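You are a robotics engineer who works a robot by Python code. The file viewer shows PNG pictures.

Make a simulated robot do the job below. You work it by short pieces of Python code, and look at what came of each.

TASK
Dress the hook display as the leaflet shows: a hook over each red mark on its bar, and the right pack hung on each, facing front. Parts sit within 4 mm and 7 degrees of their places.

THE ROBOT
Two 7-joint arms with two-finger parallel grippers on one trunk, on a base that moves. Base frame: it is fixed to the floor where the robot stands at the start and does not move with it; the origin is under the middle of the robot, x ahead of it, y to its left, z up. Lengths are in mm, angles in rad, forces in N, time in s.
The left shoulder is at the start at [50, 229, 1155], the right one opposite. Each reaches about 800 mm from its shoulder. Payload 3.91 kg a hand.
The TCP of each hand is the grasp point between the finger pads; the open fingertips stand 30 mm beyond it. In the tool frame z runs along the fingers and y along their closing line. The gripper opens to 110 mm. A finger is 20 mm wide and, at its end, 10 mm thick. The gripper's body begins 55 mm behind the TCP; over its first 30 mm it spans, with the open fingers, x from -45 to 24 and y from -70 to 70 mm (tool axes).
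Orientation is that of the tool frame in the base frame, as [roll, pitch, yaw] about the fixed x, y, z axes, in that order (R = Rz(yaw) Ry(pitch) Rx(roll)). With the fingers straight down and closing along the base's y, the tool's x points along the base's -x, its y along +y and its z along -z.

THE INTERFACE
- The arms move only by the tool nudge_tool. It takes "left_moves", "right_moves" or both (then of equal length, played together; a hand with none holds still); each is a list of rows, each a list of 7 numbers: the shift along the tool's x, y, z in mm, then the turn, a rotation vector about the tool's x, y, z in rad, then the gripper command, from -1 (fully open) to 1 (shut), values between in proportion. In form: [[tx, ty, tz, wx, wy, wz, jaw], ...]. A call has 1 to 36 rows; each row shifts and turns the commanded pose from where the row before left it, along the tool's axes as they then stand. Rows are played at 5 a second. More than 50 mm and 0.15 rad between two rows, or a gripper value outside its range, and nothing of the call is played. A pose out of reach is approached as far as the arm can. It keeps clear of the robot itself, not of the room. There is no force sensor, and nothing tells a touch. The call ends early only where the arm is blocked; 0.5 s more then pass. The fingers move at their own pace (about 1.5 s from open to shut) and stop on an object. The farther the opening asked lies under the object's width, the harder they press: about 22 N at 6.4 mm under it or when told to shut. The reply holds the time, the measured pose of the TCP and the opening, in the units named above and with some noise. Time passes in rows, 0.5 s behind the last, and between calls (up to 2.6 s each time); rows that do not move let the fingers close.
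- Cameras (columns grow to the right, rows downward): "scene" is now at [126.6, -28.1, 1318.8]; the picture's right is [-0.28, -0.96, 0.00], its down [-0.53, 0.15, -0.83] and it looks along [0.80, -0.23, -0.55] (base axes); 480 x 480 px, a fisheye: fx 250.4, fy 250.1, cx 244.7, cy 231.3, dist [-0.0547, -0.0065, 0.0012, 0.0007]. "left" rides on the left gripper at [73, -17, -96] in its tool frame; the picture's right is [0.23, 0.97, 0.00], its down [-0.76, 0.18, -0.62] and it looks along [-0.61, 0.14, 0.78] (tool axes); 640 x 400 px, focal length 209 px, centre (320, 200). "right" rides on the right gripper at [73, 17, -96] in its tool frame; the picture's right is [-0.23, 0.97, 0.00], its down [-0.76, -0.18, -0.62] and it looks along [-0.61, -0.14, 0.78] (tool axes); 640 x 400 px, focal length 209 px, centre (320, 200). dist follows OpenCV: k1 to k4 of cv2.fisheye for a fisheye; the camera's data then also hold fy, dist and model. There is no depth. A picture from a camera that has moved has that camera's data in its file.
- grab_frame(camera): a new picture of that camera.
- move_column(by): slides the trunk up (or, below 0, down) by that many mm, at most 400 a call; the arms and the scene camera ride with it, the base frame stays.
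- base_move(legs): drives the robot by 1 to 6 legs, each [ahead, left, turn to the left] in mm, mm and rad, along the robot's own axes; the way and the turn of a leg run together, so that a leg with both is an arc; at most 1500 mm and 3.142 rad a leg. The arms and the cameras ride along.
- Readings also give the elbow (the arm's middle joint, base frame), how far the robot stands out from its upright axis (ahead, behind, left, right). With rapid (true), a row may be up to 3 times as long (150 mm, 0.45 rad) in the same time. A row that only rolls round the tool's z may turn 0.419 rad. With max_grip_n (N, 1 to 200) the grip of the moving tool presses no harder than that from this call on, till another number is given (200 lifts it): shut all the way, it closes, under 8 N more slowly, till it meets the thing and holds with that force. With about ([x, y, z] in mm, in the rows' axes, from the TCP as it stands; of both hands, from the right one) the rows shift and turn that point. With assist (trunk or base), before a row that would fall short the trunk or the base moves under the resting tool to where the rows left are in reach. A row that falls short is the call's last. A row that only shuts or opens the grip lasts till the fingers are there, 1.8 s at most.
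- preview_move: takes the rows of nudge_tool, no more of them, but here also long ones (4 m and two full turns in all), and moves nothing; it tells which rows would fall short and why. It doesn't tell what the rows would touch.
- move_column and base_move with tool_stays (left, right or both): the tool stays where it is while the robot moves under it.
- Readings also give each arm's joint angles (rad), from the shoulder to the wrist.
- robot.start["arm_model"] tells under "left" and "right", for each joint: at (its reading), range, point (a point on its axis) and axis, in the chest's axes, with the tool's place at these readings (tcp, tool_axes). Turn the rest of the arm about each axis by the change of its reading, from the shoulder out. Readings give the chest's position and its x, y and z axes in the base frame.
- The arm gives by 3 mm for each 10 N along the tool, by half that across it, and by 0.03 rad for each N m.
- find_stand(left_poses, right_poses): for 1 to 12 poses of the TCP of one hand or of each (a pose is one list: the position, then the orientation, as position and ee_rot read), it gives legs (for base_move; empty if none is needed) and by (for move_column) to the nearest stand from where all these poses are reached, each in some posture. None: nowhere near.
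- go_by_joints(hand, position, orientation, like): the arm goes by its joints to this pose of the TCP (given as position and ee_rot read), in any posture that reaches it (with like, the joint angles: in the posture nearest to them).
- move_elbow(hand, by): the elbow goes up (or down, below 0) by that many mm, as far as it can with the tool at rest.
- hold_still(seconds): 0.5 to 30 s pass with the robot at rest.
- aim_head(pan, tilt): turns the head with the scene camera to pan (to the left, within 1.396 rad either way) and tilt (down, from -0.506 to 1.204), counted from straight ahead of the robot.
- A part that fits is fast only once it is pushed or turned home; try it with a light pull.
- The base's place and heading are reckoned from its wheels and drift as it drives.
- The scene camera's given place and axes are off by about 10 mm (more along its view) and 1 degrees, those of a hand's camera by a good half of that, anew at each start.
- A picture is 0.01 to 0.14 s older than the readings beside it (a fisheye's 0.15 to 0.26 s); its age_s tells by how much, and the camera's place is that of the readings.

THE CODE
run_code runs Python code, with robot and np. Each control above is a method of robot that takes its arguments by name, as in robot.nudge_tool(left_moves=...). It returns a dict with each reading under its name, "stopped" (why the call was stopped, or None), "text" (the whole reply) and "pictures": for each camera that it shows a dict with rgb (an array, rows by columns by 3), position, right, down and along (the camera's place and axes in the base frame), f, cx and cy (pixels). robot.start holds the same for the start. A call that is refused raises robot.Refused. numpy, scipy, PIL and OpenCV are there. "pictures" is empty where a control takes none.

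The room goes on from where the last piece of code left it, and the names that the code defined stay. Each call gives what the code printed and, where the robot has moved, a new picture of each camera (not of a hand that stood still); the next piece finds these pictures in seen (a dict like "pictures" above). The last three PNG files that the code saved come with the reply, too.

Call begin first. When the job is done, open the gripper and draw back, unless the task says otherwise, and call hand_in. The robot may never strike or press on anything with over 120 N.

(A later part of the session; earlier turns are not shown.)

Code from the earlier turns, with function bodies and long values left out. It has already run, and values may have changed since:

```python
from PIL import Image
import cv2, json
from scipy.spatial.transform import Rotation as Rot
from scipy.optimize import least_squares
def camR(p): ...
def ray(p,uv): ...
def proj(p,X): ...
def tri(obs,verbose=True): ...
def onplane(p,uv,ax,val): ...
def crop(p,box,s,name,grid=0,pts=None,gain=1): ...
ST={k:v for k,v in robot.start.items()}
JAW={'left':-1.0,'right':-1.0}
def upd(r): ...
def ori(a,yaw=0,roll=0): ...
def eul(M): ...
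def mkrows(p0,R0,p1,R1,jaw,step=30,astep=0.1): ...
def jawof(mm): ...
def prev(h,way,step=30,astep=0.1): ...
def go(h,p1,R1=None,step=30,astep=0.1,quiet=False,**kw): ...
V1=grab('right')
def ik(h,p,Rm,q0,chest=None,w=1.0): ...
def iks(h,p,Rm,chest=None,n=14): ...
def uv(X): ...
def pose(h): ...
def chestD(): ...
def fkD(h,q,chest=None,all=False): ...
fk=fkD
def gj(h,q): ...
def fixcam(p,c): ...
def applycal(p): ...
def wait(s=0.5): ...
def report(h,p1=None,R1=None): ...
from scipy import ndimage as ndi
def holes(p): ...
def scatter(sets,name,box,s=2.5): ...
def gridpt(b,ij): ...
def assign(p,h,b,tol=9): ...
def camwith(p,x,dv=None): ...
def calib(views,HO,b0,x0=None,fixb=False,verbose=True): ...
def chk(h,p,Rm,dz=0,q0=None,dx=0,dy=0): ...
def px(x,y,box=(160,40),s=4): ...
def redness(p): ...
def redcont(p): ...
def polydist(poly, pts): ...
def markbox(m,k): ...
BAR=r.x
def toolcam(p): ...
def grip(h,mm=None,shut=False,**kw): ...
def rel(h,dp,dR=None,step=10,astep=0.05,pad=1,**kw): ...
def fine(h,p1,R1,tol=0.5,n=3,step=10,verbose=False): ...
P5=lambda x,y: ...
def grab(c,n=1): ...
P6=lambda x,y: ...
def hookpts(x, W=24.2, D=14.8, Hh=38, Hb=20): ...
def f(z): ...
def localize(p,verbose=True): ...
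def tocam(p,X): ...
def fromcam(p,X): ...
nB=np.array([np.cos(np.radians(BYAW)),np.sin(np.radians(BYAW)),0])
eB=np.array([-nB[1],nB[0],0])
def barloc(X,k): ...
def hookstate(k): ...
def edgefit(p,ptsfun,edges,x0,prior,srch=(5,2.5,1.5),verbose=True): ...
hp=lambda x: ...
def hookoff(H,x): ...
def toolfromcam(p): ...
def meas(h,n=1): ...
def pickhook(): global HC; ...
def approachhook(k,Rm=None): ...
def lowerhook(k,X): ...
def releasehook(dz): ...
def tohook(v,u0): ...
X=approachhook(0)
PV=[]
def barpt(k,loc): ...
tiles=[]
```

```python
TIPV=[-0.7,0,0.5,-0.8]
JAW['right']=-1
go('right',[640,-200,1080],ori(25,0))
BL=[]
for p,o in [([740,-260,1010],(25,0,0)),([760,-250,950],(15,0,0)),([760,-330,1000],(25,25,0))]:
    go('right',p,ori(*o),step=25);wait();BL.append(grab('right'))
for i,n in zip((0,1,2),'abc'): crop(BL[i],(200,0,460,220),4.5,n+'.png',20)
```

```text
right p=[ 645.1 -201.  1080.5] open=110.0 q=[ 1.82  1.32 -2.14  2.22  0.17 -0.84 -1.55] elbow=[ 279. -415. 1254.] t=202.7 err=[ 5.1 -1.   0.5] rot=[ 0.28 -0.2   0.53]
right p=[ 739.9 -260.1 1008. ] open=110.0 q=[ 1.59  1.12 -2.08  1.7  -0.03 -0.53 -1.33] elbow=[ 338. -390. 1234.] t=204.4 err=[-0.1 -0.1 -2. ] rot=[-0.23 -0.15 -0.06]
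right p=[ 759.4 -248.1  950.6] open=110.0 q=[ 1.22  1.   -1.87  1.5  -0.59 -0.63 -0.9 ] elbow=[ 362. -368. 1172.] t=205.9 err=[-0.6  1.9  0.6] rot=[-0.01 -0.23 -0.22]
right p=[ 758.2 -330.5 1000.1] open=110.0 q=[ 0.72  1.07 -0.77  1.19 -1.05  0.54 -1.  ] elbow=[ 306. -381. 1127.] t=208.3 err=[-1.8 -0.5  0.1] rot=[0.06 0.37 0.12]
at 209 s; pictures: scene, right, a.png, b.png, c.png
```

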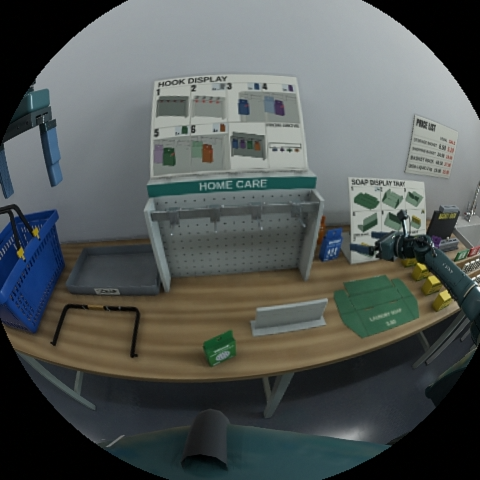

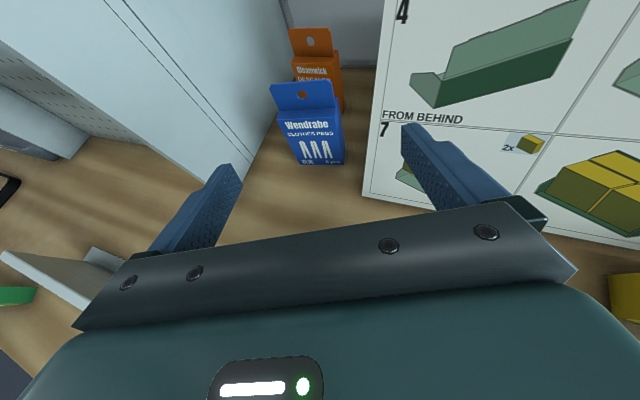

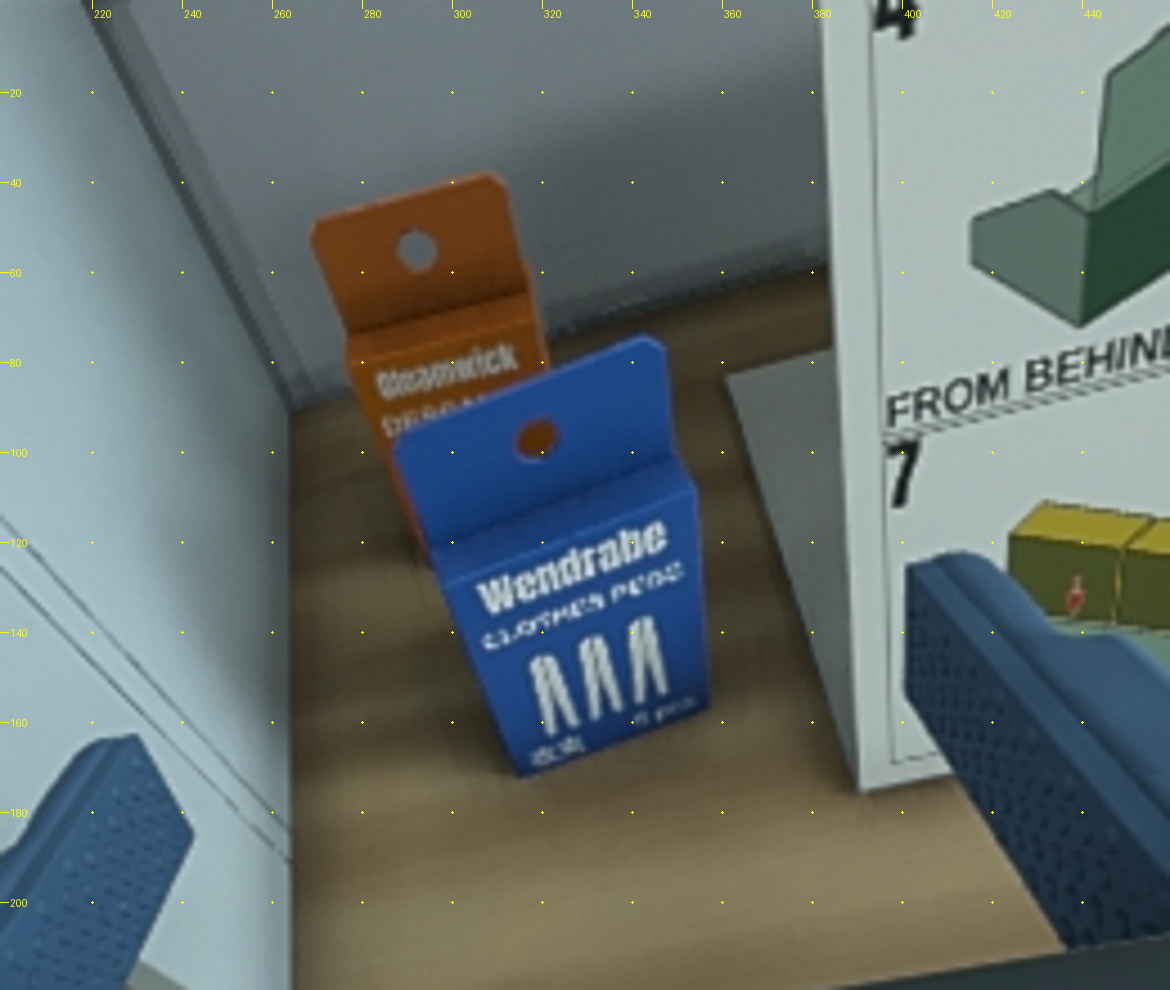

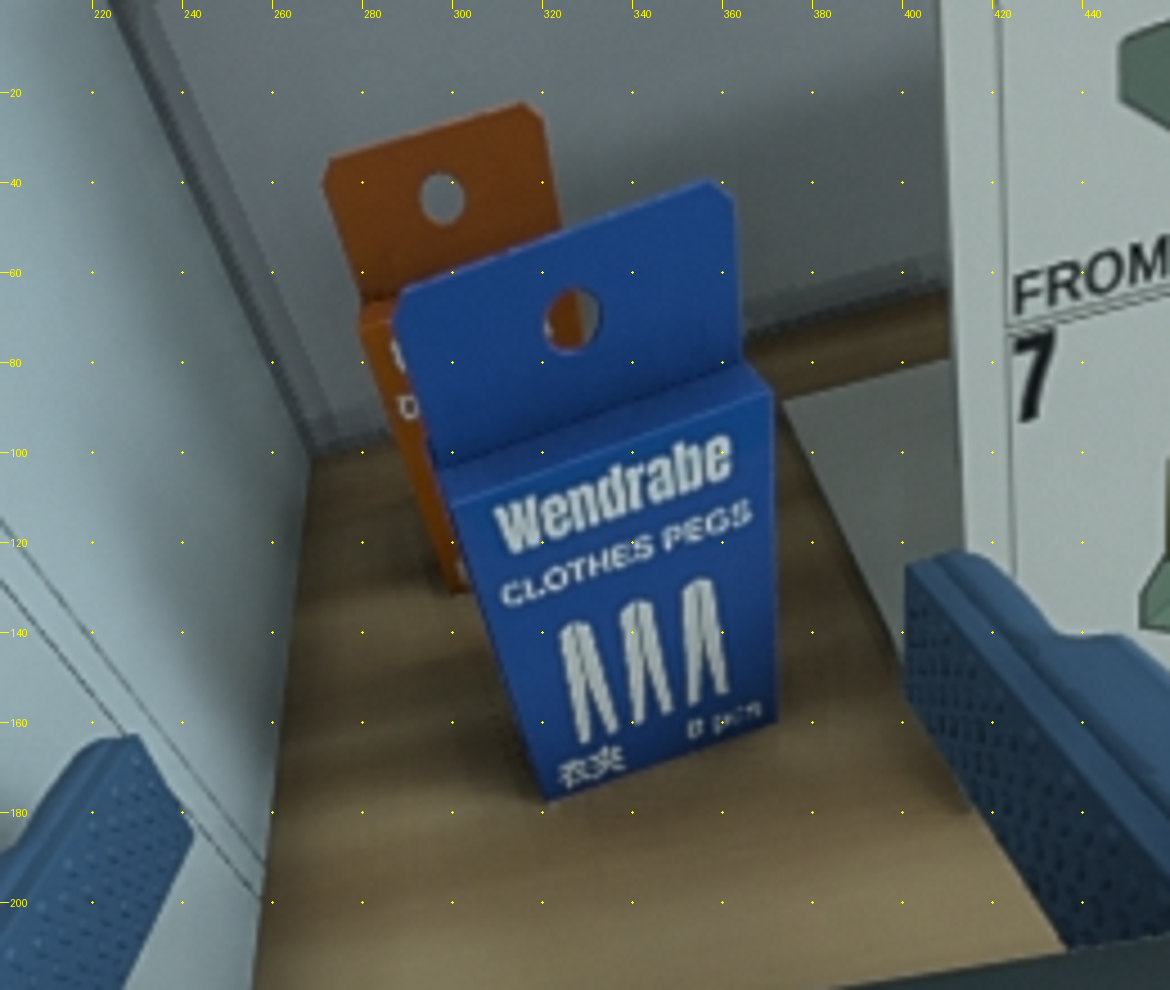

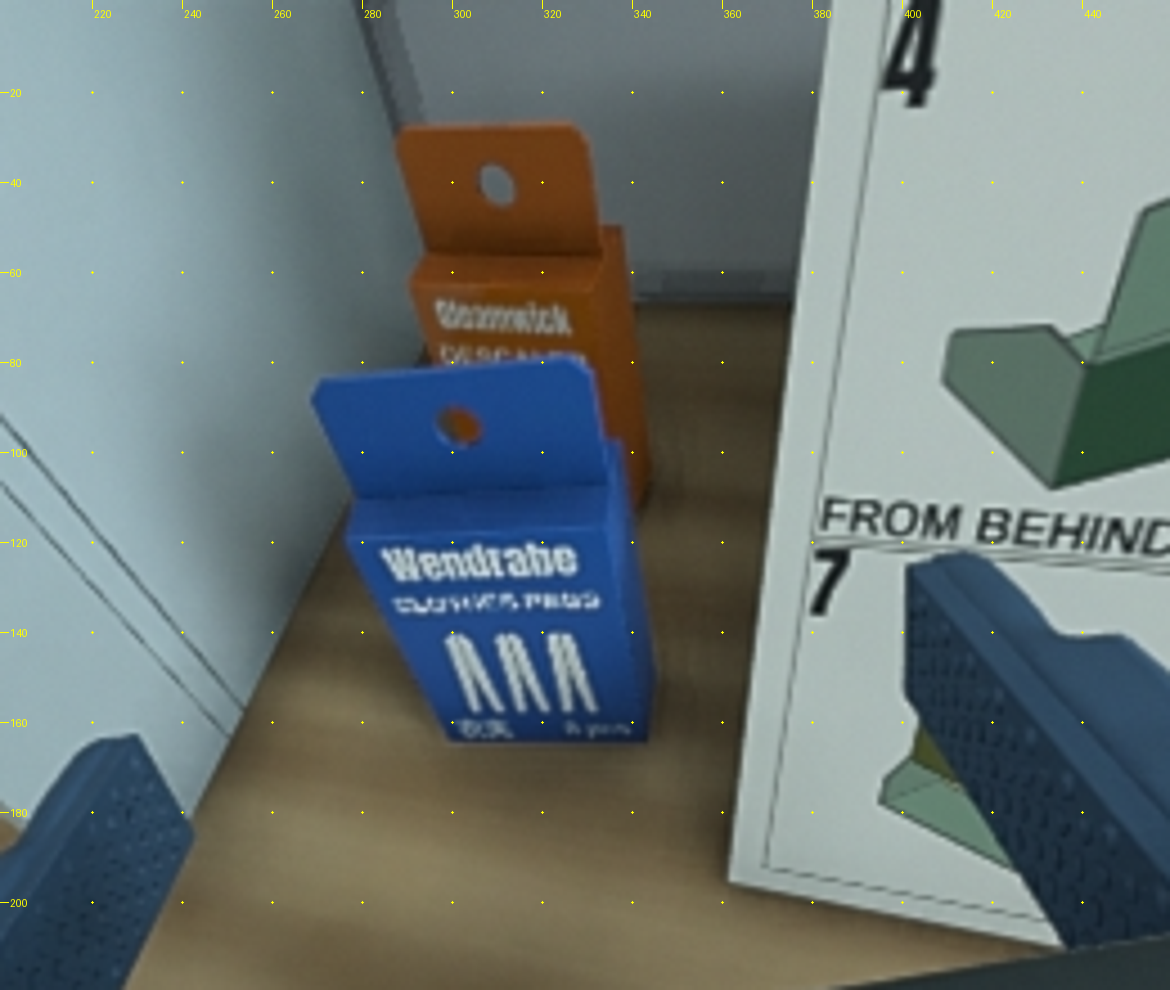

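```python
go('right',[720,-265,990],ori(20,5),step=15)
P45=lambda x,y:px(x,y,(200,0),4.5)
def T3(name,*pp):
    o=[(v,P45(*q)) for v,q in zip(BL,pp) if q is not None];print(name,end=' ');return tri(o)
T3('hole',(537,440),(572,321),(460,426))
a=T3('top FL',(441,588),(451,508),(346,540));b=T3('top FR',(696,486),(773,392),(601,533))
c=T3('bot FL',(520,777),(546,801),(446,742));d=T3('bot FR',(711,709),(778,723),(648,742))
e=T3('tab base L',(432,551),(435,471),(355,497));f_=T3('tab base R',(676,457),(744,361),(607,483))
print('yaw',np.degrees(np.arctan2(b[0]-a[0],a[1]-b[1])),np.degrees(np.arctan2(d[0]-c[0],c[1]-d[1])),'W',np.linalg.norm(a-b),np.linalg.norm(c-d))
T3('tab top L',(402,432),(402,288),(320,380));T3('tab top R',(644,334),(709,180),(574,356))
T3('o hole',(417,250),(442,198),(497,185))
T3('o top FL',(347,350),(359,324),(411,281))
T3('o tab base L',(349,335),(363,303),(428,253));T3('o tab base R',(528,290),None,(602,256))
T3('o tab top L',(316,221),(330,160),(402,127));T3('o tab top R',(490,173),(524,102),(575,123))
T3('soap BL',(861,793),None,(727,882));T3('soap stand back',(726,378),(783,402),None)
T3('disp back',(291,410),(311,460),None)
for q in [(822,0),(840,400)]:
    o,dd=ray(BL[0],P45(*q));
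    o2,d1=ray(BL[2],P45(829,0));_,d2=ray(BL[2],P45(727,882));n=np.cross(d1,d2);print('soap left edge',o+dd*((o2-o)@n)/(dd@n))
print('disp side',onplane(BL[1],P45(253,985),2,845),onplane(BL[1],P45(311,460),2,845))
```

```text
right p=[ 721.1 -264.4  991. ] open=110.0 q=[ 0.26  0.95 -0.39  1.71 -2.74  0.44  0.61] elbow=[ 254. -365. 1062.] t=210.6 err=[1.1 0.6 1. ] rot=[ 0.13 -0.    0.04]
hole tri [ 871.151 -268.79   959.462] res [-0.462 -0.008  0.466  0.088 -0.093 -0.109]
top FL tri [ 851.955 -239.498  940.966] res [-0.107  0.095  0.09  -0.031  0.013 -0.053]
top FR tri [ 861.643 -302.998  942.706] res [-0.224  1.425  0.233 -0.344  0.25  -0.932]
bot FL tri [ 849.978 -239.731  856.326] res [-0.115  0.564  0.156 -0.158  0.067 -0.374]
bot FR tri [ 864.488 -303.278  852.591] res [-0.33   0.131  0.226 -0.066  0.071 -0.033]
tab base L tri [ 863.937 -237.255  942.27 ] res [-0.975 -0.153  0.709 -0.072  0.012  0.287]
tab base R tri [ 874.892 -300.124  942.769] res [-0.506 -0.121  0.256 -0.071  0.115  0.235]
yaw 8.674755166423347 12.861961780532823 W 64.25806154917385 65.2891196166717
tab top L tri [ 865.626 -241.312  973.943] res [-0.413 -0.116  0.613  0.226 -0.336 -0.208]
tab top R tri [ 878.051 -296.169  972.712] res [-0.272  0.225  0.51   0.212 -0.217 -0.515]
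o hole tri [ 962.915 -242.98   955.93 ] res [-0.388 -0.108  0.408  0.058 -0.084  0.039]
o top FL tri [ 952.41  -215.019  938.336] res [-0.423  1.761  0.494 -0.491  0.21  -1.143]
o tab base L tri [ 962.763 -215.759  938.369] res [-0.429 -0.003  0.598  0.125 -0.214 -0.154]
o tab base R tri [ 960.08  -271.201  938.985] res [-0.078 -0.195  0.024  0.192]
o tab top L tri [ 964.009 -218.932  969.435] res [-0.47  -0.269  0.248 -0.091  0.102  0.391]
o tab top R tri [ 964.    -267.272  968.909] res [-0.551 -0.395  0.628  0.205 -0.195  0.133]
soap BL tri [ 820.541 -339.722  858.842] res [-0.011 -0.024  0.001  0.025]
soap stand back tri [1008.5   -335.18   858.205] res [-0.195 -0.035  0.177  0.033]
disp back tri [1067.466 -153.846  850.512] res [-0.6    0.172  0.573 -0.137]
soap left edge [ 906.23  -338.261 1008.902]
soap left edge [ 872.928 -338.687  948.769]
disp side [ 816.139 -155.359  845.   ] [1078.723 -149.322  845.   ]
at 211 s; pictures: scene, right
```

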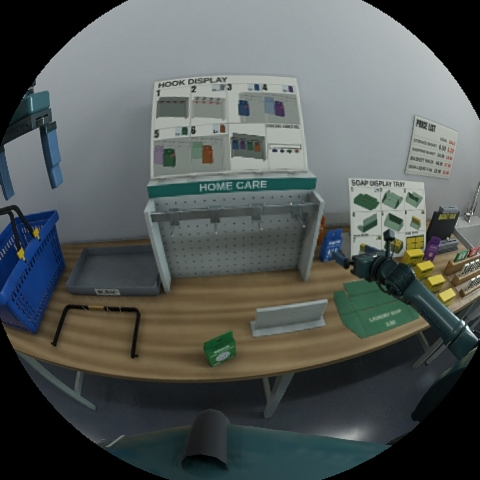

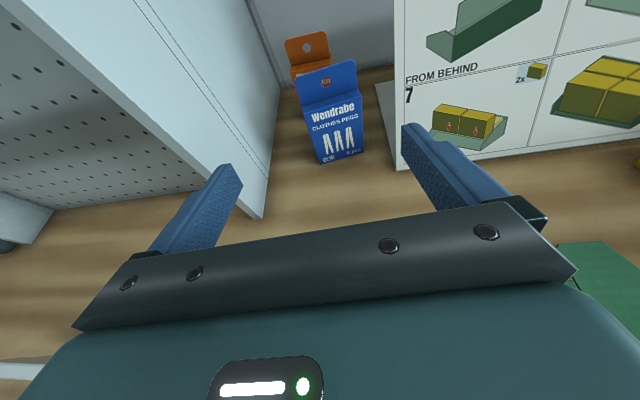

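```python
BL.append(grab('right'))
go('right',[640,-280,1080],ori(20,5),step=20)
qa=np.array(ST['right_joint angles'])
qb,e,mg=ik('right',np.array([640,-260,1100.]),ori(20,0),[1.5,1.3,-1.9,2.2,0.1,-0.8,-1.6]);print(qb,e,mg)
for s in np.linspace(0,1,6):
    P,T,pts=fk('right',qa+(qb-qa)*s,None,True);print(round(s,1),P.round(),T[:,2].round(2),'elbow',pts[3].round(),'wrist',pts[5].round())
```

```text
right p=[ 639.8 -280.1 1079.5] open=110.0 q=[-0.21  1.19  0.12  2.09 -2.59  0.57  0.69] elbow=[ 187. -408. 1121.] t=212.4 err=[-0.2 -0.1 -0.5] rot=[-0.39  0.18  0.17]
[ 0.684  1.517 -0.923  2.182  0.179 -0.666 -1.745] 0.0021356522468339682 0.33090319653327427
0.0 [ 640. -280. 1080.] [ 0.94  0.08 -0.34] elbow [ 184. -407. 1123.] wrist [ 462. -296. 1145.]
0.2 [ 633. -187. 1103.] [ 0.85  0.46 -0.25] elbow [ 204. -412. 1139.] wrist [ 471. -275. 1151.]
0.4 [ 627. -147. 1145.] [ 0.8   0.6  -0.06] elbow [ 218. -417. 1159.] wrist [ 475. -260. 1156.]
0.6 [ 638. -159. 1172.] [0.86 0.5  0.06] elbow [ 225. -421. 1180.] wrist [ 474. -254. 1161.]
0.8 [ 653. -205. 1158.] [ 0.97  0.26 -0.03] elbow [ 224. -424. 1200.] wrist [ 469. -254. 1163.]
1.0 [ 640. -260. 1100.] [ 0.94  0.   -0.34] elbow [ 217. -427. 1219.] wrist [ 461. -260. 1165.]
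at 212 s; pictures: scene, right
```

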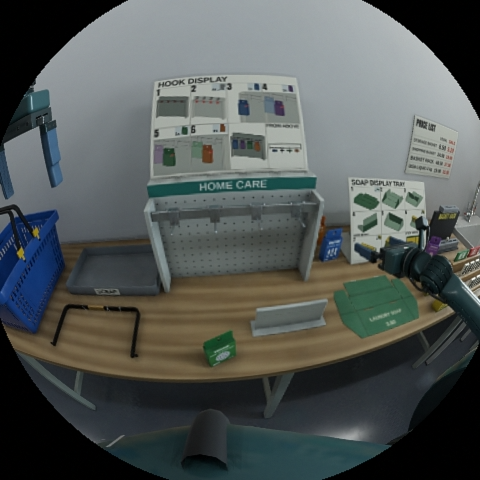

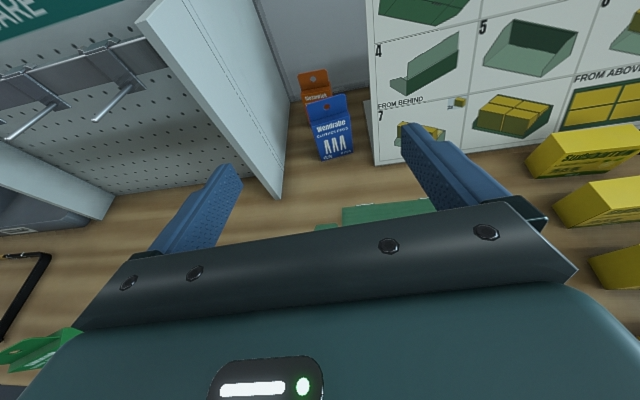

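```python
go('right',[610,-340,1130],ori(20,0),step=20)
qa=np.array(ST['right_joint angles'])
qb,e,mg=ik('right',np.array([610,-300,1080.]),ori(20,-10),[0.9,1.3,-1.2,2.2,0.1,-0.8,-1.6]);print(qb,e,mg)
for s in np.linspace(0,1,6):
    P,T,pts=fk('right',qa+(qb-qa)*s,None,True);print(round(s,1),P.round(),T[:,2].round(2),'elbow',pts[3].round(),'wrist',pts[5].round())
```

```text
right p=[ 608.7 -341.4 1130.5] open=110.0 q=[-0.57  1.18  0.66  2.13 -2.32  0.63  0.52] elbow=[ 142. -408. 1137.] t=213.9 err=[-1.3 -1.4  0.5] rot=[ 0.19 -0.02 -0.07]
[ 0.281  1.638 -0.672  2.234 -0.041 -0.788 -1.424] 0.002767434289757058 0.2788540206175525
0.0 [ 609. -339. 1132.] [ 0.94 -0.   -0.34] elbow [ 144. -408. 1139.] wrist [ 431. -339. 1197.]
0.2 [ 618. -227. 1144.] [ 0.89  0.41 -0.22] elbow [ 173. -415. 1153.] wrist [ 450. -304. 1186.]
0.4 [ 617. -173. 1169.] [ 0.83  0.55 -0.03] elbow [ 194. -421. 1173.] wrist [ 458. -278. 1176.]
0.6 [ 626. -177. 1176.] [0.89 0.46 0.05] elbow [ 206. -425. 1198.] wrist [ 458. -263. 1165.]
0.8 [ 636. -225. 1145.] [ 0.98  0.19 -0.05] elbow [ 209. -427. 1224.] wrist [ 449. -261. 1155.]
1.0 [ 610. -300. 1080.] [ 0.93 -0.16 -0.34] elbow [ 201. -427. 1250.] wrist [ 434. -269. 1145.]
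at 214 s; pictures: scene, right
```

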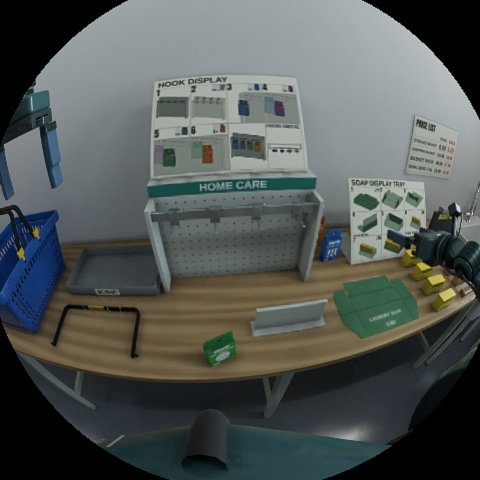

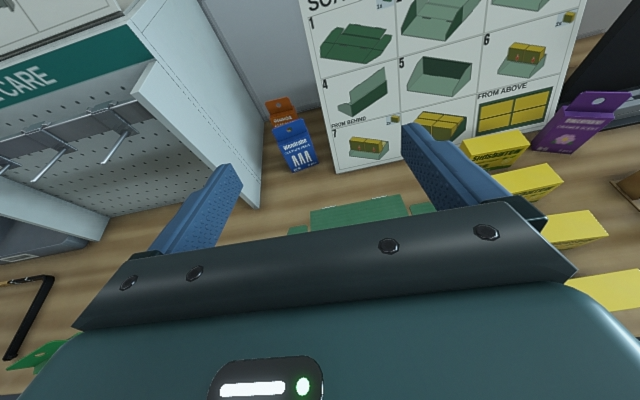

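```python
qa=np.array(ST['right_joint angles']);sm=qa[4]+qa[6]
seq=[(-2.0,0.15),(-1.1,0.0),(-0.2,-0.1),(0.5,-0.55)]
for q5,q6 in seq:
    q=np.r_[qa[:4],q5,q6,sm-q5];print(fk('right',q)[0])
    if not gj('right',q):break
```

```text
[ 613.12  -287.617 1208.356]
right p=[ 613.2 -287.8 1208.4] open=110.0 q=[-0.59  1.2   0.67  2.13 -2.06  0.14  0.27] elbow=[ 146. -411. 1144.] t=215.2 err=[ 0.1 -0.2  0. ] rot=[-0.1  -0.06  0.09]
[ 608.107 -284.112 1236.229]
right p=[ 608.5 -283.3 1236.4] open=110.0 q=[-0.58  1.19  0.66  2.13 -1.6  -0.01 -0.19] elbow=[ 143. -411. 1139.] t=217.1 err=[0.4 0.8 0.2] rot=[ 0.2  -0.12  0.2 ]
[ 611.299 -303.168 1233.67 ]
right p=[ 610.9 -302.  1232.7] open=110.0 q=[-0.59  1.18  0.67  2.13 -0.28 -0.1  -1.52] elbow=[ 141. -410. 1139.] t=219.3 err=[-0.4  1.2 -1. ] rot=[-0.22 -0.33 -0.02]
[ 615.045 -357.711 1162.225]
right p=[ 615.5 -358.1 1161.8] open=110.0 q=[-0.75  1.25  0.77  2.13  0.4  -0.51 -2.13] elbow=[ 140. -415. 1161.] t=220.8 err=[ 0.4 -0.4 -0.4] rot=[ 0.13 -0.02 -0.21]
at 221 s; pictures: scene, right
```

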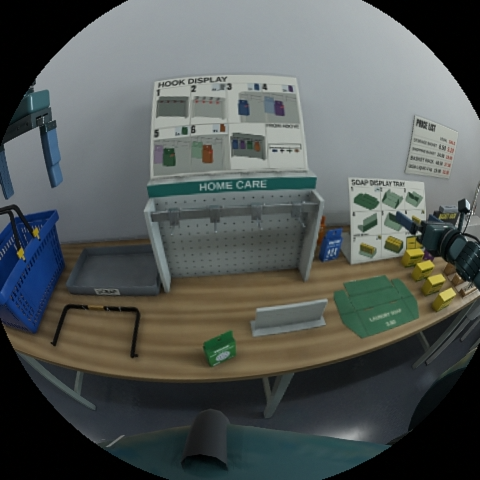

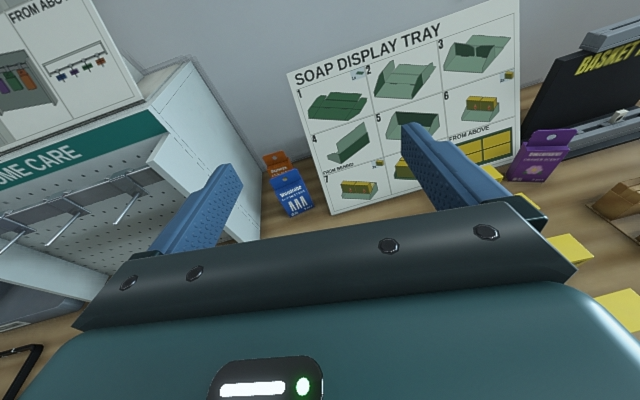

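```python
go('right',[620,-120,1090],ori(25,0),step=25)
S=grab('scene')
print('leg foot',onplane(S,(268,417),2,0),onplane(S,(88,406),2,0),onplane(S,(430,362),2,0))
print('base front (V1) in start frame',[onplane(V1,(297,231),2,z) for z in (100,250,350)])
q0=[1.5,0.8,-1.9,1.8,0,-0.9,-1.4]
for dx,dy in [(0,-120),(40,-120),(60,-80)]:
    print(dx,dy)
    for p,o in [([863,-270,915],(20,10)),([955,-243,915],(20,0)),([745,211,1045],(20,1)),([745,-90,1045],(20,1)),([640,0,1045],(20,1))]: chk('right',p,ori(*o),0,q0,dx,dy)
```

```text
right p=[ 617.  -120.2 1091.8] open=110.0 q=[-0.95  2.23  0.58  2.37  0.18 -1.11 -1.11] elbow=[ 357. -355. 1341.] t=223.4 err=[-3.  -0.2  1.8] rot=[-0.01  0.2   0.24]
leg foot [537.166 -51.641   0.   ] [ 525.886 1032.257    0.   ] [  542.427 -1241.954     0.   ]
base front (V1) in start frame [array([141.257, 118.658, 100.   ]), array([180.983,  74.742, 250.   ]), array([207.468,  45.465, 350.   ])]
0 -120
[863, -270, 915] [ 1.02  0.56 -1.4   0.92 -0.4  -0.2  -1.4 ] err 0.0 margin 0.89 elbow [ 423. -386. 1095.]
[955, -243, 915] [ 1.16  0.07 -1.55  0.13 -0.7  -0.08 -0.89] err 29.9 margin 0.10 elbow [ 473. -241. 1112.]
[745, 211, 1045] [ 1.25 -0.4  -1.57  0.84  0.03 -1.16 -1.59] err 22.2 margin 0.00 elbow [ 452.  -99. 1148.]
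[745, -90, 1045] [ 1.09  0.49 -1.37  1.74 -0.03 -1.22 -1.74] err 0.0 margin 0.77 elbow [ 441. -366. 1108.]
[640, 0, 1045] [ 0.79  0.22 -1.23  1.92 -0.33 -1.56 -1.93] err 0.0 margin 0.45 elbow [ 411. -287. 1024.]
40 -120
[863, -270, 915] [ 0.99  0.7  -1.44  1.18 -0.39 -0.33 -1.38] err 0.0 margin 1.10 elbow [ 439. -422. 1100.]
[955, -243, 915] [ 1.07  0.21 -1.27  0.42 -0.41 -0.2  -1.46] err 0.0 margin 0.39 elbow [ 501. -284. 1094.]
[745, 211, 1045] [ 1.22 -0.4  -1.57  0.96 -0.   -1.31 -1.58] err 12.9 margin 0.00 elbow [ 488.  -99. 1139.]
[745, -90, 1045] [ 1.02  0.52 -1.34  1.89 -0.08 -1.33 -1.76] err 0.0 margin 0.62 elbow [ 468. -377. 1093.]
[640, 0, 1045] [ 0.87  0.25 -1.39  2.04 -0.3  -1.71 -1.81] err 0.0 margin 0.30 elbow [ 465. -296. 1042.]
60 -80
[863, -270, 915] [ 0.92  0.8  -1.37  1.25 -0.44 -0.28 -1.37] err 0.0 margin 1.20 elbow [ 433. -408. 1100.]
[955, -243, 915] [ 1.04  0.4  -1.31  0.68 -0.31 -0.26 -1.51] err 0.0 margin 0.65 elbow [ 503. -302. 1090.]
[745, 211, 1045] [ 1.15 -0.3  -1.51  1.17 -0.09 -1.45 -1.62] err 0.0 margin 0.10 elbow [ 513.  -88. 1117.]
[745, -90, 1045] [ 0.97  0.67 -1.31  2.02 -0.08 -1.31 -1.76] err 0.0 margin 0.49 elbow [ 463. -375. 1095.]
[640, 0, 1045] [ 0.6   0.31 -1.18  2.19 -0.45 -1.64 -2.03] err 0.0 margin 0.32 elbow [ 425. -277.  992.]
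at 223 s; pictures: scene, right
```

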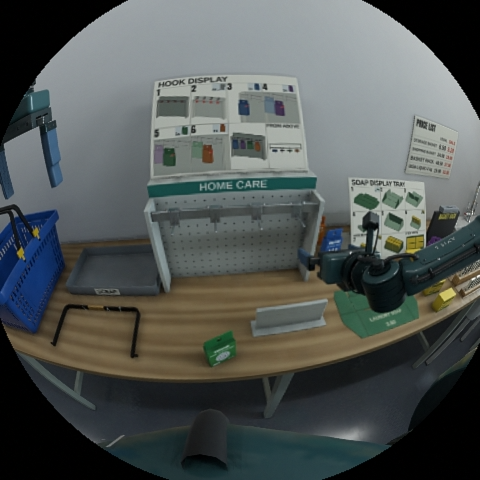

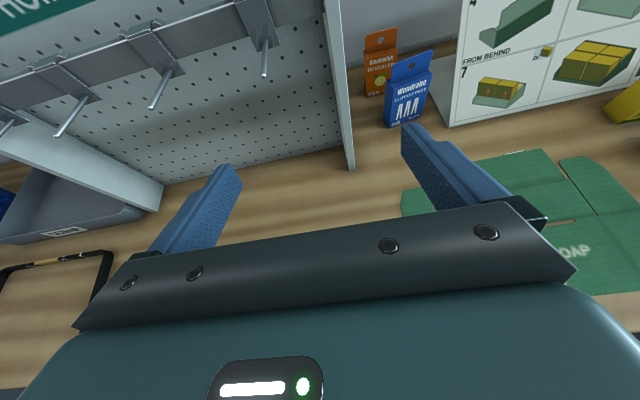

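```python
go('right',[615,-270,1150],ori(25,-15),step=25)
r=upd(robot.move_elbow(hand='right',by=-120));report('right')
```

```text
right p=[ 614.5 -269.3 1149.8] open=110.0 q=[-0.34  1.78  0.23  2.31  0.46 -1.01 -1.58] elbow=[ 228. -422. 1287.] t=225.1 err=[-0.5  0.7 -0.2] rot=[ 0.25 -0.16  0.  ]
right p=[ 614.7 -269.2 1149.8] open=110.0 q=[-0.8   1.66  0.76  2.31  0.48 -1.08 -1.73] elbow=[ 230. -426. 1245.] t=226.6
at 227 s; pictures: scene, right
```

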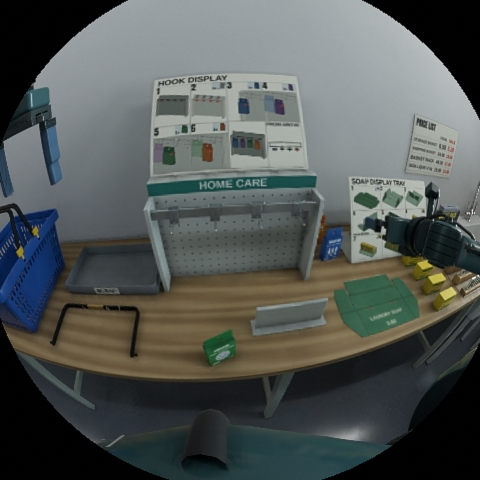

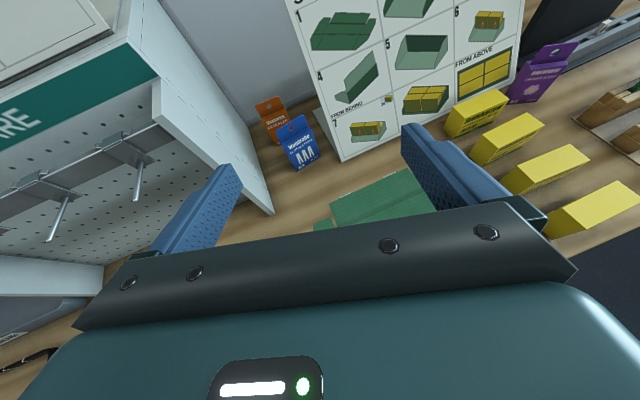

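```python
r=upd(robot.move_elbow(hand='right',by=50));report('right')
go('right',[590,-385,1200],ori(20,-20),step=20)
r=upd(robot.move_elbow(hand='right',by=-150));report('right')
```

```text
right p=[ 614.6 -269.2 1149.8] open=110.0 q=[-0.3   1.81  0.19  2.31  0.46 -1.   -1.55] elbow=[ 229. -418. 1298.] t=228.0
right p=[ 591.2 -385.2 1199.3] open=110.0 q=[-0.31  1.2   0.69  2.19  0.67 -1.11 -2.41] elbow=[ 171. -408. 1125.] t=229.8 err=[ 1.2 -0.2 -0.7] rot=[0.1  0.25 0.36]
right p=[ 591.3 -384.7 1199.7] open=110.0 q=[ 0.31  0.62  0.55  2.19  0.46 -1.49 -3.  ] elbow=[ 281. -305. 1000.] t=231.5
at 232 s; pictures: scene, right
```

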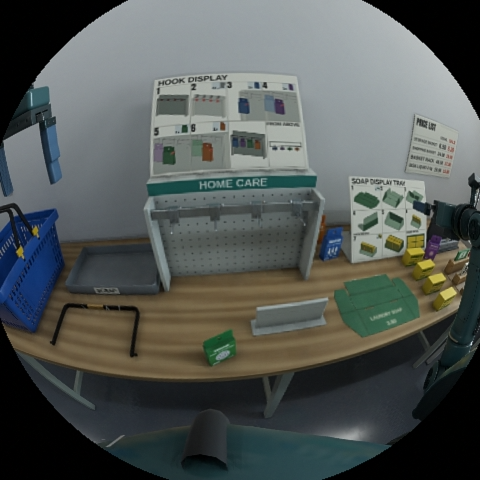

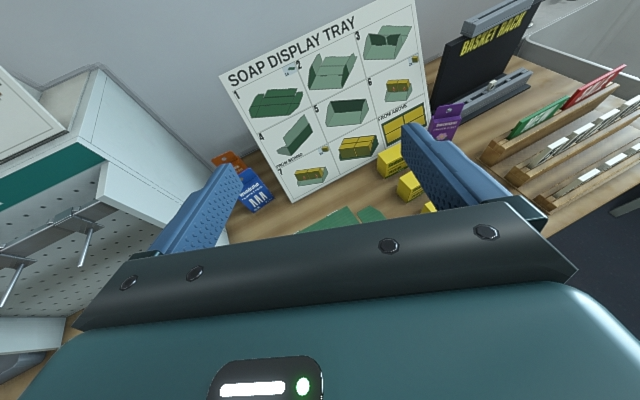

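```python
go('right',[640,-230,1130],ori(20,0),step=20)
go('right',[640,-160,1100],ori(20,0),step=20)
```

```text
right p=[ 640.9 -230.3 1130.2] open=110.0 q=[ 0.16  0.86  0.06  2.26  0.48 -1.09 -2.61] elbow=[ 239. -353. 1037.] t=234.2 err=[ 0.9 -0.3  0.2] rot=[ 0.19 -0.02  0.21]
right p=[ 637.1 -158.5 1100.7] open=110.0 q=[ 0.22  0.69 -0.18  2.32  0.2  -1.19 -2.52] elbow=[ 259. -310.  998.] t=235.4 err=[-2.9  1.5  0.7] rot=[ 0.05 -0.13 -0.16]
at 235 s; pictures: scene, right
```

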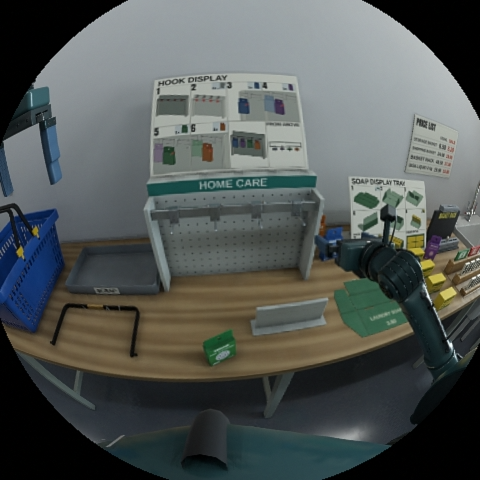

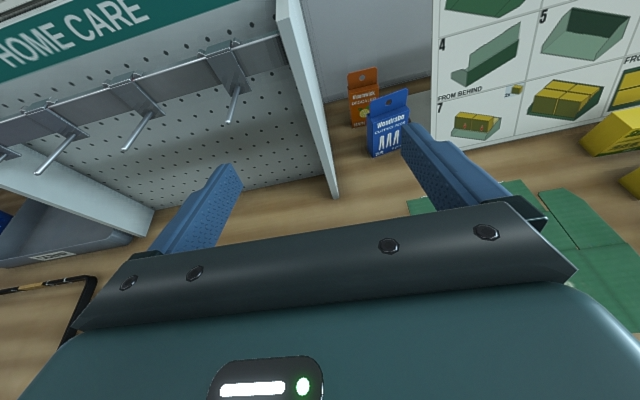

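```python
r=upd(robot.move_elbow(hand='right',by=180));report('right')
r=upd(robot.base_move(legs=[[30,-100,0]]));print(ST['robot x, y, heading'],chestD()[0]);report('right')
wait();Q=grab('right');q=localize(Q)
```

```text
right p=[ 636.9 -159.  1100.7] open=110.0 q=[ 1.    1.26 -1.2   2.32  0.15 -1.06 -1.75] elbow=[ 286. -405. 1174.] t=237.3
[164.8, -43.9, -0.294] [ 169.831    6.121 1231.2  ]
right p=[ 669.  -264.7 1099.5] open=110.0 q=[ 1.    1.26 -1.2   2.32  0.15 -1.06 -1.75] elbow=[ 319. -515. 1176.] t=239.2
loc n 57 0 d [-0.47  0.02  0.71] [-0.01  0.06 -0.11] rms 0.09
at 240 s; pictures: scene, right, left
```

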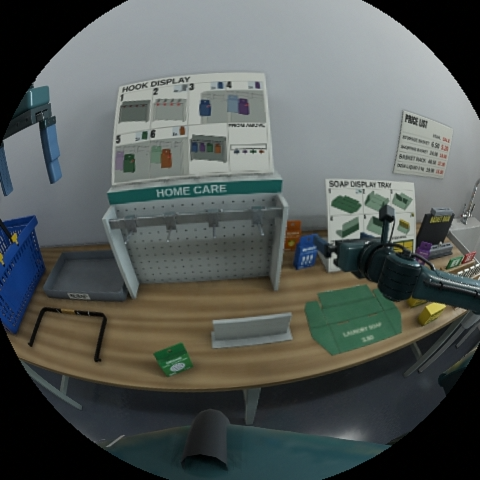

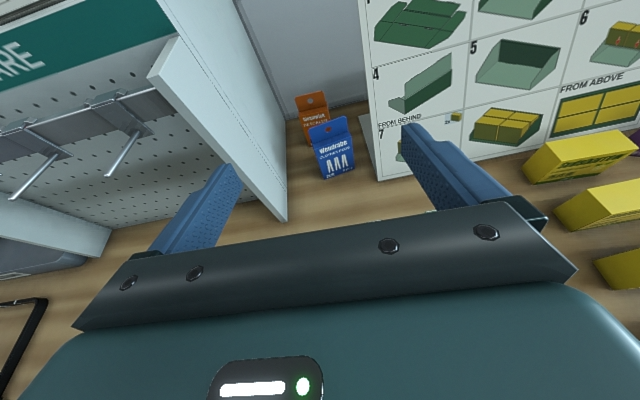

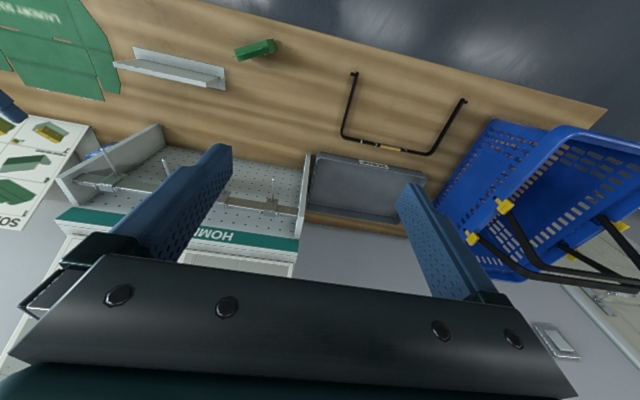

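```python
NH=12
def packpts(x,s):
    W,D,Hb,hh,ht,rh=s;ch=3.5;t=-0.7
    M=[[-D/2,W/2,-hh],[-D/2,-W/2,-hh],[-D/2,-W/2,-hh-Hb],[-D/2,W/2,-hh-Hb],[t,W/2,-hh],[t,-W/2,-hh],[t,W/2,ht-ch],[t,-W/2,ht-ch],[0,W/2-ch,ht],[0,-W/2+ch,ht],[0,0,0],[D/2,W/2,-hh],[D/2,-W/2,-hh]]
    M+=[[0,rh*np.cos(a),rh*np.sin(a)] for a in np.arange(NH)*2*np.pi/NH]
    return np.array(M)@Rot.from_rotvec(x[3:6]).as_matrix().T+x[:3]
PE_tab=[(4,6,.35,.95),(5,7,.35,.95),(8,9,.05,.95)]+[(13+i,13+(i+1)%NH,.2,.8) for i in range(NH)]
PE_top=[(0,1,.05,.95),(4,5,.05,.95)]
PE_body=[(0,3,.1,.9),(1,2,.1,.9),(2,3,.1,.9)]
def edgeobs(p,P,edges,sr,thr=4):
    a=cv2.GaussianBlur(p['rgb'].astype(np.float32),(0,0),0.6);ob=[]
    for e in edges:
        i,j=e[:2];t0,t1=e[2:] if len(e)>2 else (.15,.85)
        d=P[j]-P[i];Ln=np.linalg.norm(d);n=np.array([-d[1],d[0]])/Ln
        for t in np.linspace(t0,t1,max(2,int(Ln*(t1-t0)/3))):
            c=P[i]+t*d;s=np.arange(-sr-.5,sr+.51,.125);S=c+np.outer(s,n)
            if not(3<c[0]<636 and 3<c[1]<396):continue
            v=np.stack([ndi.map_coordinates(a[...,k],[S[:,1],S[:,0]],order=1,mode='nearest') for k in range(3)],1)
            g=np.linalg.norm(v[8:]-v[:-8],axis=1);k=g.argmax()
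            if g[k]>thr and 0<k<len(g)-1: ob.append((i,j,*S[k+4]))
    return np.array(ob)
def packfit(views,edges,x0,s0,px_,ps_,srch=(4,2,1.2),dvs=0.5):
    nv=len(views);z=np.r_[x0,s0,np.zeros(3*nv)];z0=z.copy();pr=np.r_[px_,ps_,np.ones(3*nv)*dvs]
    if not isinstance(edges[0],list): edges=[edges]*nv
    for sr in srch:
        OB=[edgeobs(p,proj(p,packpts(z[:6],z[6:12])+z[12+3*k:15+3*k]),edges[k],sr) for k,p in enumerate(views)]
        def f(z):
            X=packpts(z[:6],z[6:12]);r=[]
            for k,(p,ob) in enumerate(zip(views,OB)):
                P=proj(p,X+z[12+3*k:15+3*k]);I=ob[:,0].astype(int);J=ob[:,1].astype(int)
                d=P[J]-P[I];n=np.c_[-d[:,1],d[:,0]]/np.linalg.norm(d,axis=1)[:,None]
                r.append(((ob[:,2:]-P[I])*n).sum(1)/0.6)
            return np.concatenate(r+[(z-z0)/pr])
        r=least_squares(f,z,loss='soft_l1',x_scale=pr);z=r.x
    n=sum(len(o) for o in OB)
    print('fit n',n,'med',(np.median(np.abs(r.fun[:n]))*.6).round(2),'pos',z[:3].round(1),'rot',np.degrees(z[3:6]).round(1),'shape',z[6:12].round(1),'dv',z[12:].round(1))
    return z[:6],z[6:12],z[12:].reshape(-1,3)
def showpack(p,x,s,name,box=None,sc=5,extra=None):
    P=proj(p,packpts(x,s))
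    if box is None: box=(int(P[:,0].min())-25,max(0,int(P[:,1].min())-20),int(P[:,0].max())+25,min(400,int(P[:,1].max())+15))
    if extra is not None:P=np.r_[P,proj(p,extra)]
    crop(p,box,sc,name,20,pts=P)
JAW['right']=jawof(86)
go('right',[720,-295,990],ori(15,10),step=20)
go('right',[785,-284,935],ori(15,10),step=15);wait();BL.append(grab('right'))
xb=np.r_[871,-268.8,959.5,0,0,np.radians(10)];sb=np.array([65,26,90,17.5,14,5.])
PXs=np.array([5,5,5,.002,.002,.1]);PSs=np.array([3,4,5,3,3,1.])
xb,sb,dvb=packfit(BL,PE_tab+PE_top+PE_body,xb,sb,PXs,PSs)
showpack(BL[-1],np.r_[xb[:3]+dvb[-1],xb[3:]],sb,'a.png')
```

```text
right p=[ 721.5 -293.9  988.8] open=86.2 q=[ 0.73  1.18 -1.2   1.9  -0.41 -0.53 -1.44] elbow=[ 319. -503. 1133.] t=242.2 err=[ 1.5  1.1 -1.2] rot=[-0.16  0.15  0.11]
right p=[ 786.3 -283.7  935.6] open=86.2 q=[ 0.73  0.92 -1.16  1.54 -0.53 -0.4  -1.4 ] elbow=[ 359. -460. 1084.] t=243.8 err=[1.3 0.3 0.6] rot=[0.29 0.11 0.18]
fit n 630 med 0.25 pos [ 871.9 -269.1  959. ] rot [-0.   1.3 11.2] shape [65.1 25.9 83.7 18.2 14.3  4.9] dv [ 0.2 -0.2 -0.   0.   0.5  0.5 -0.3  0.5  0.2 -0.4 -0.  -0.3  0.7 -1.6 -0.2]
at 244 s; pictures: scene, right, a.png
```

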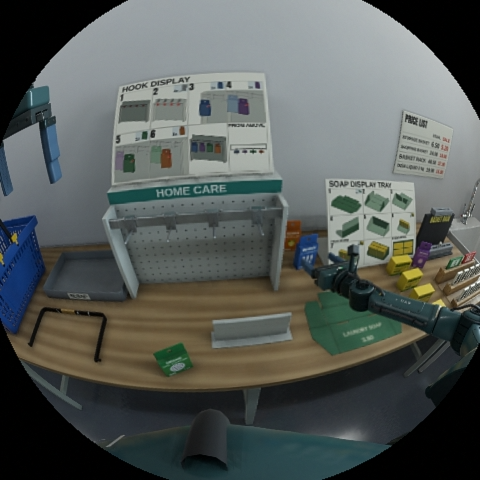

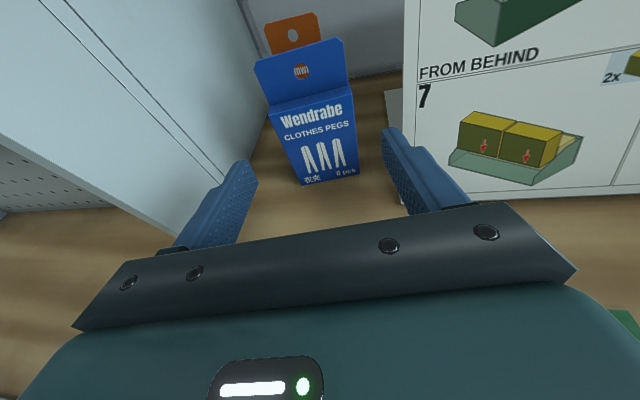

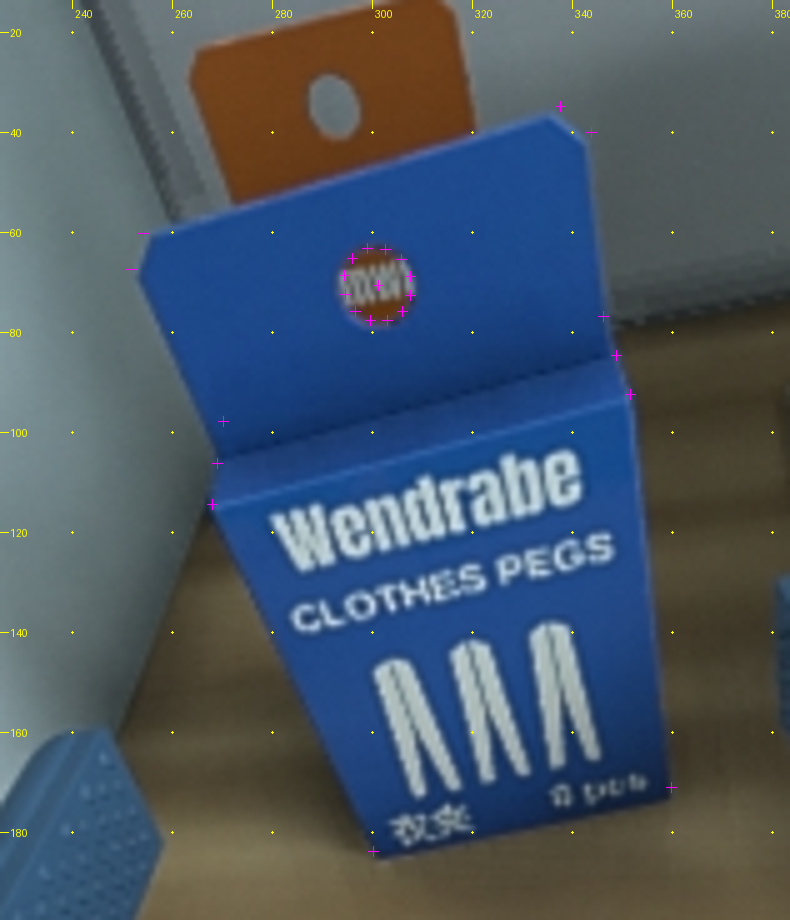

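```python
grip('right',80)
def gpose(x,back=8,down=40,a=15):
    yaw=np.degrees(x[5]);n=np.array([np.cos(x[5]),np.sin(x[5]),0])
    return x[:3]-n*back-[0,0,down],ori(a,yaw),n
xw=np.r_[xb[:3]+dvb[-1],0,0,xb[5]]
G,RG,n=gpose(xw)
fine('right',G-n*55+[0,0,4],RG,n=1,tol=1)
Q=grab('right')
x1,_,_=packfit([Q],PE_tab+PE_top+[(0,3,.1,.6),(1,2,.1,.6)],xw,sb,np.array([2,3,1,.003,.02,.03]),np.ones(6)*.02,dvs=.01)
showpack(Q,x1,sb,'a.png',sc=4)
```

```text
opening 80.1
right at [ 808.6 -284.6  922.6] err [-2.2 -1.8 -0.2] rot [-0.23  0.09  0.08] q [ 0.73  0.84 -1.14  1.4  -0.6  -0.31 -1.38] t 246.1
fit n 147 med 0.33 pos [ 873.6 -269.7  958.1] rot [-0.   1.6 11.6] shape [65.1 25.9 83.7 18.2 14.3  4.9] dv [ 0.  0. -0.]
at 246 s; pictures: scene, right, a.png
```

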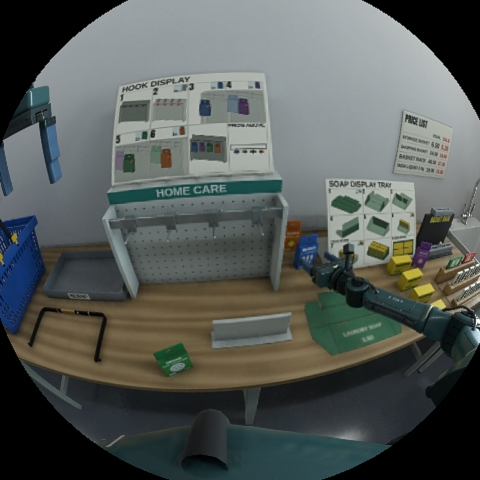

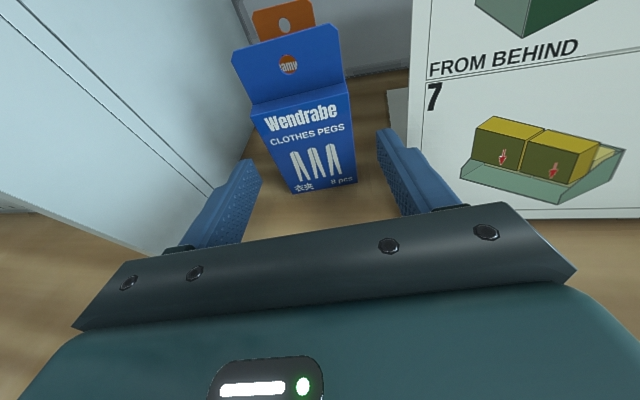

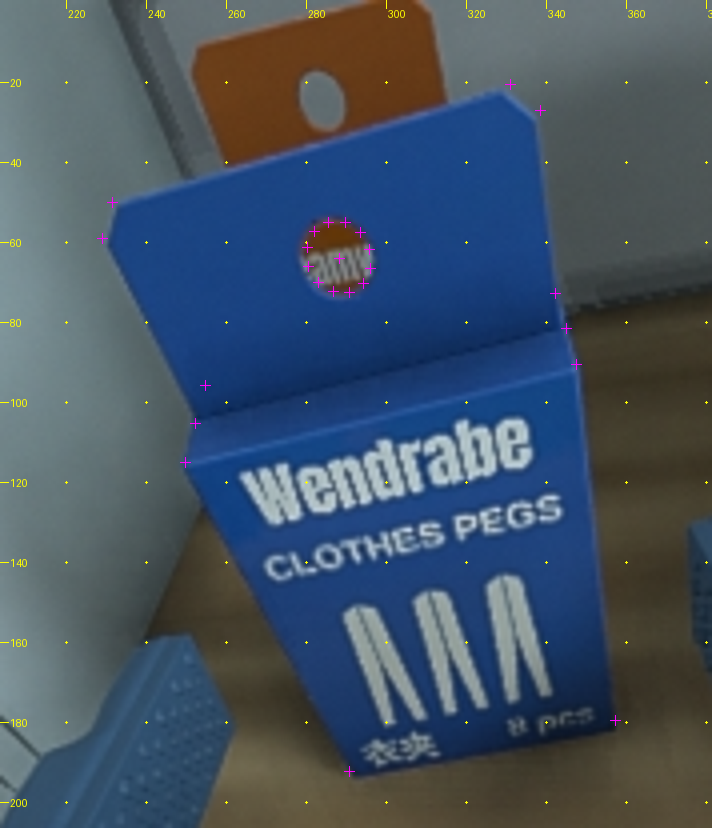

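```python
xw=np.r_[873.2,-270,958.5,0,0,np.radians(11.4)];G,RG,n=gpose(xw)
p,_=meas('right');rel('right',G-p,step=6,pad=2);print(meas('right')[0]-G)
Q=grab('right')
x1,_,_=packfit([Q],PE_tab+PE_top,xw,sb,np.array([2,3,1,.003,.02,.03]),np.ones(6)*.02,dvs=.01,srch=(6,3,1.5))
P,T=toolfromcam(Q);print('hole in tool',T.T@(x1[:3]-P));report('right')
showpack(Q,x1,sb,'a.png',sc=4)
```

```text
[0.753 1.956 0.909]
fit n 142 med 0.29 pos [ 873.1 -268.8  958.5] rot [-0.9  0.2  9.1] shape [65.1 25.9 83.7 18.2 14.3  4.9] dv [-0.  0. -0.]
hole in tool [39.557  0.672 -3.373]
right p=[ 864.6 -270.7  918.5] open=80.1 q=[ 0.84  0.65 -1.13  1.1  -0.62 -0.19 -1.39] elbow=[ 414. -395. 1065.] t=248.6
at 249 s; pictures: scene, right, a.png
```

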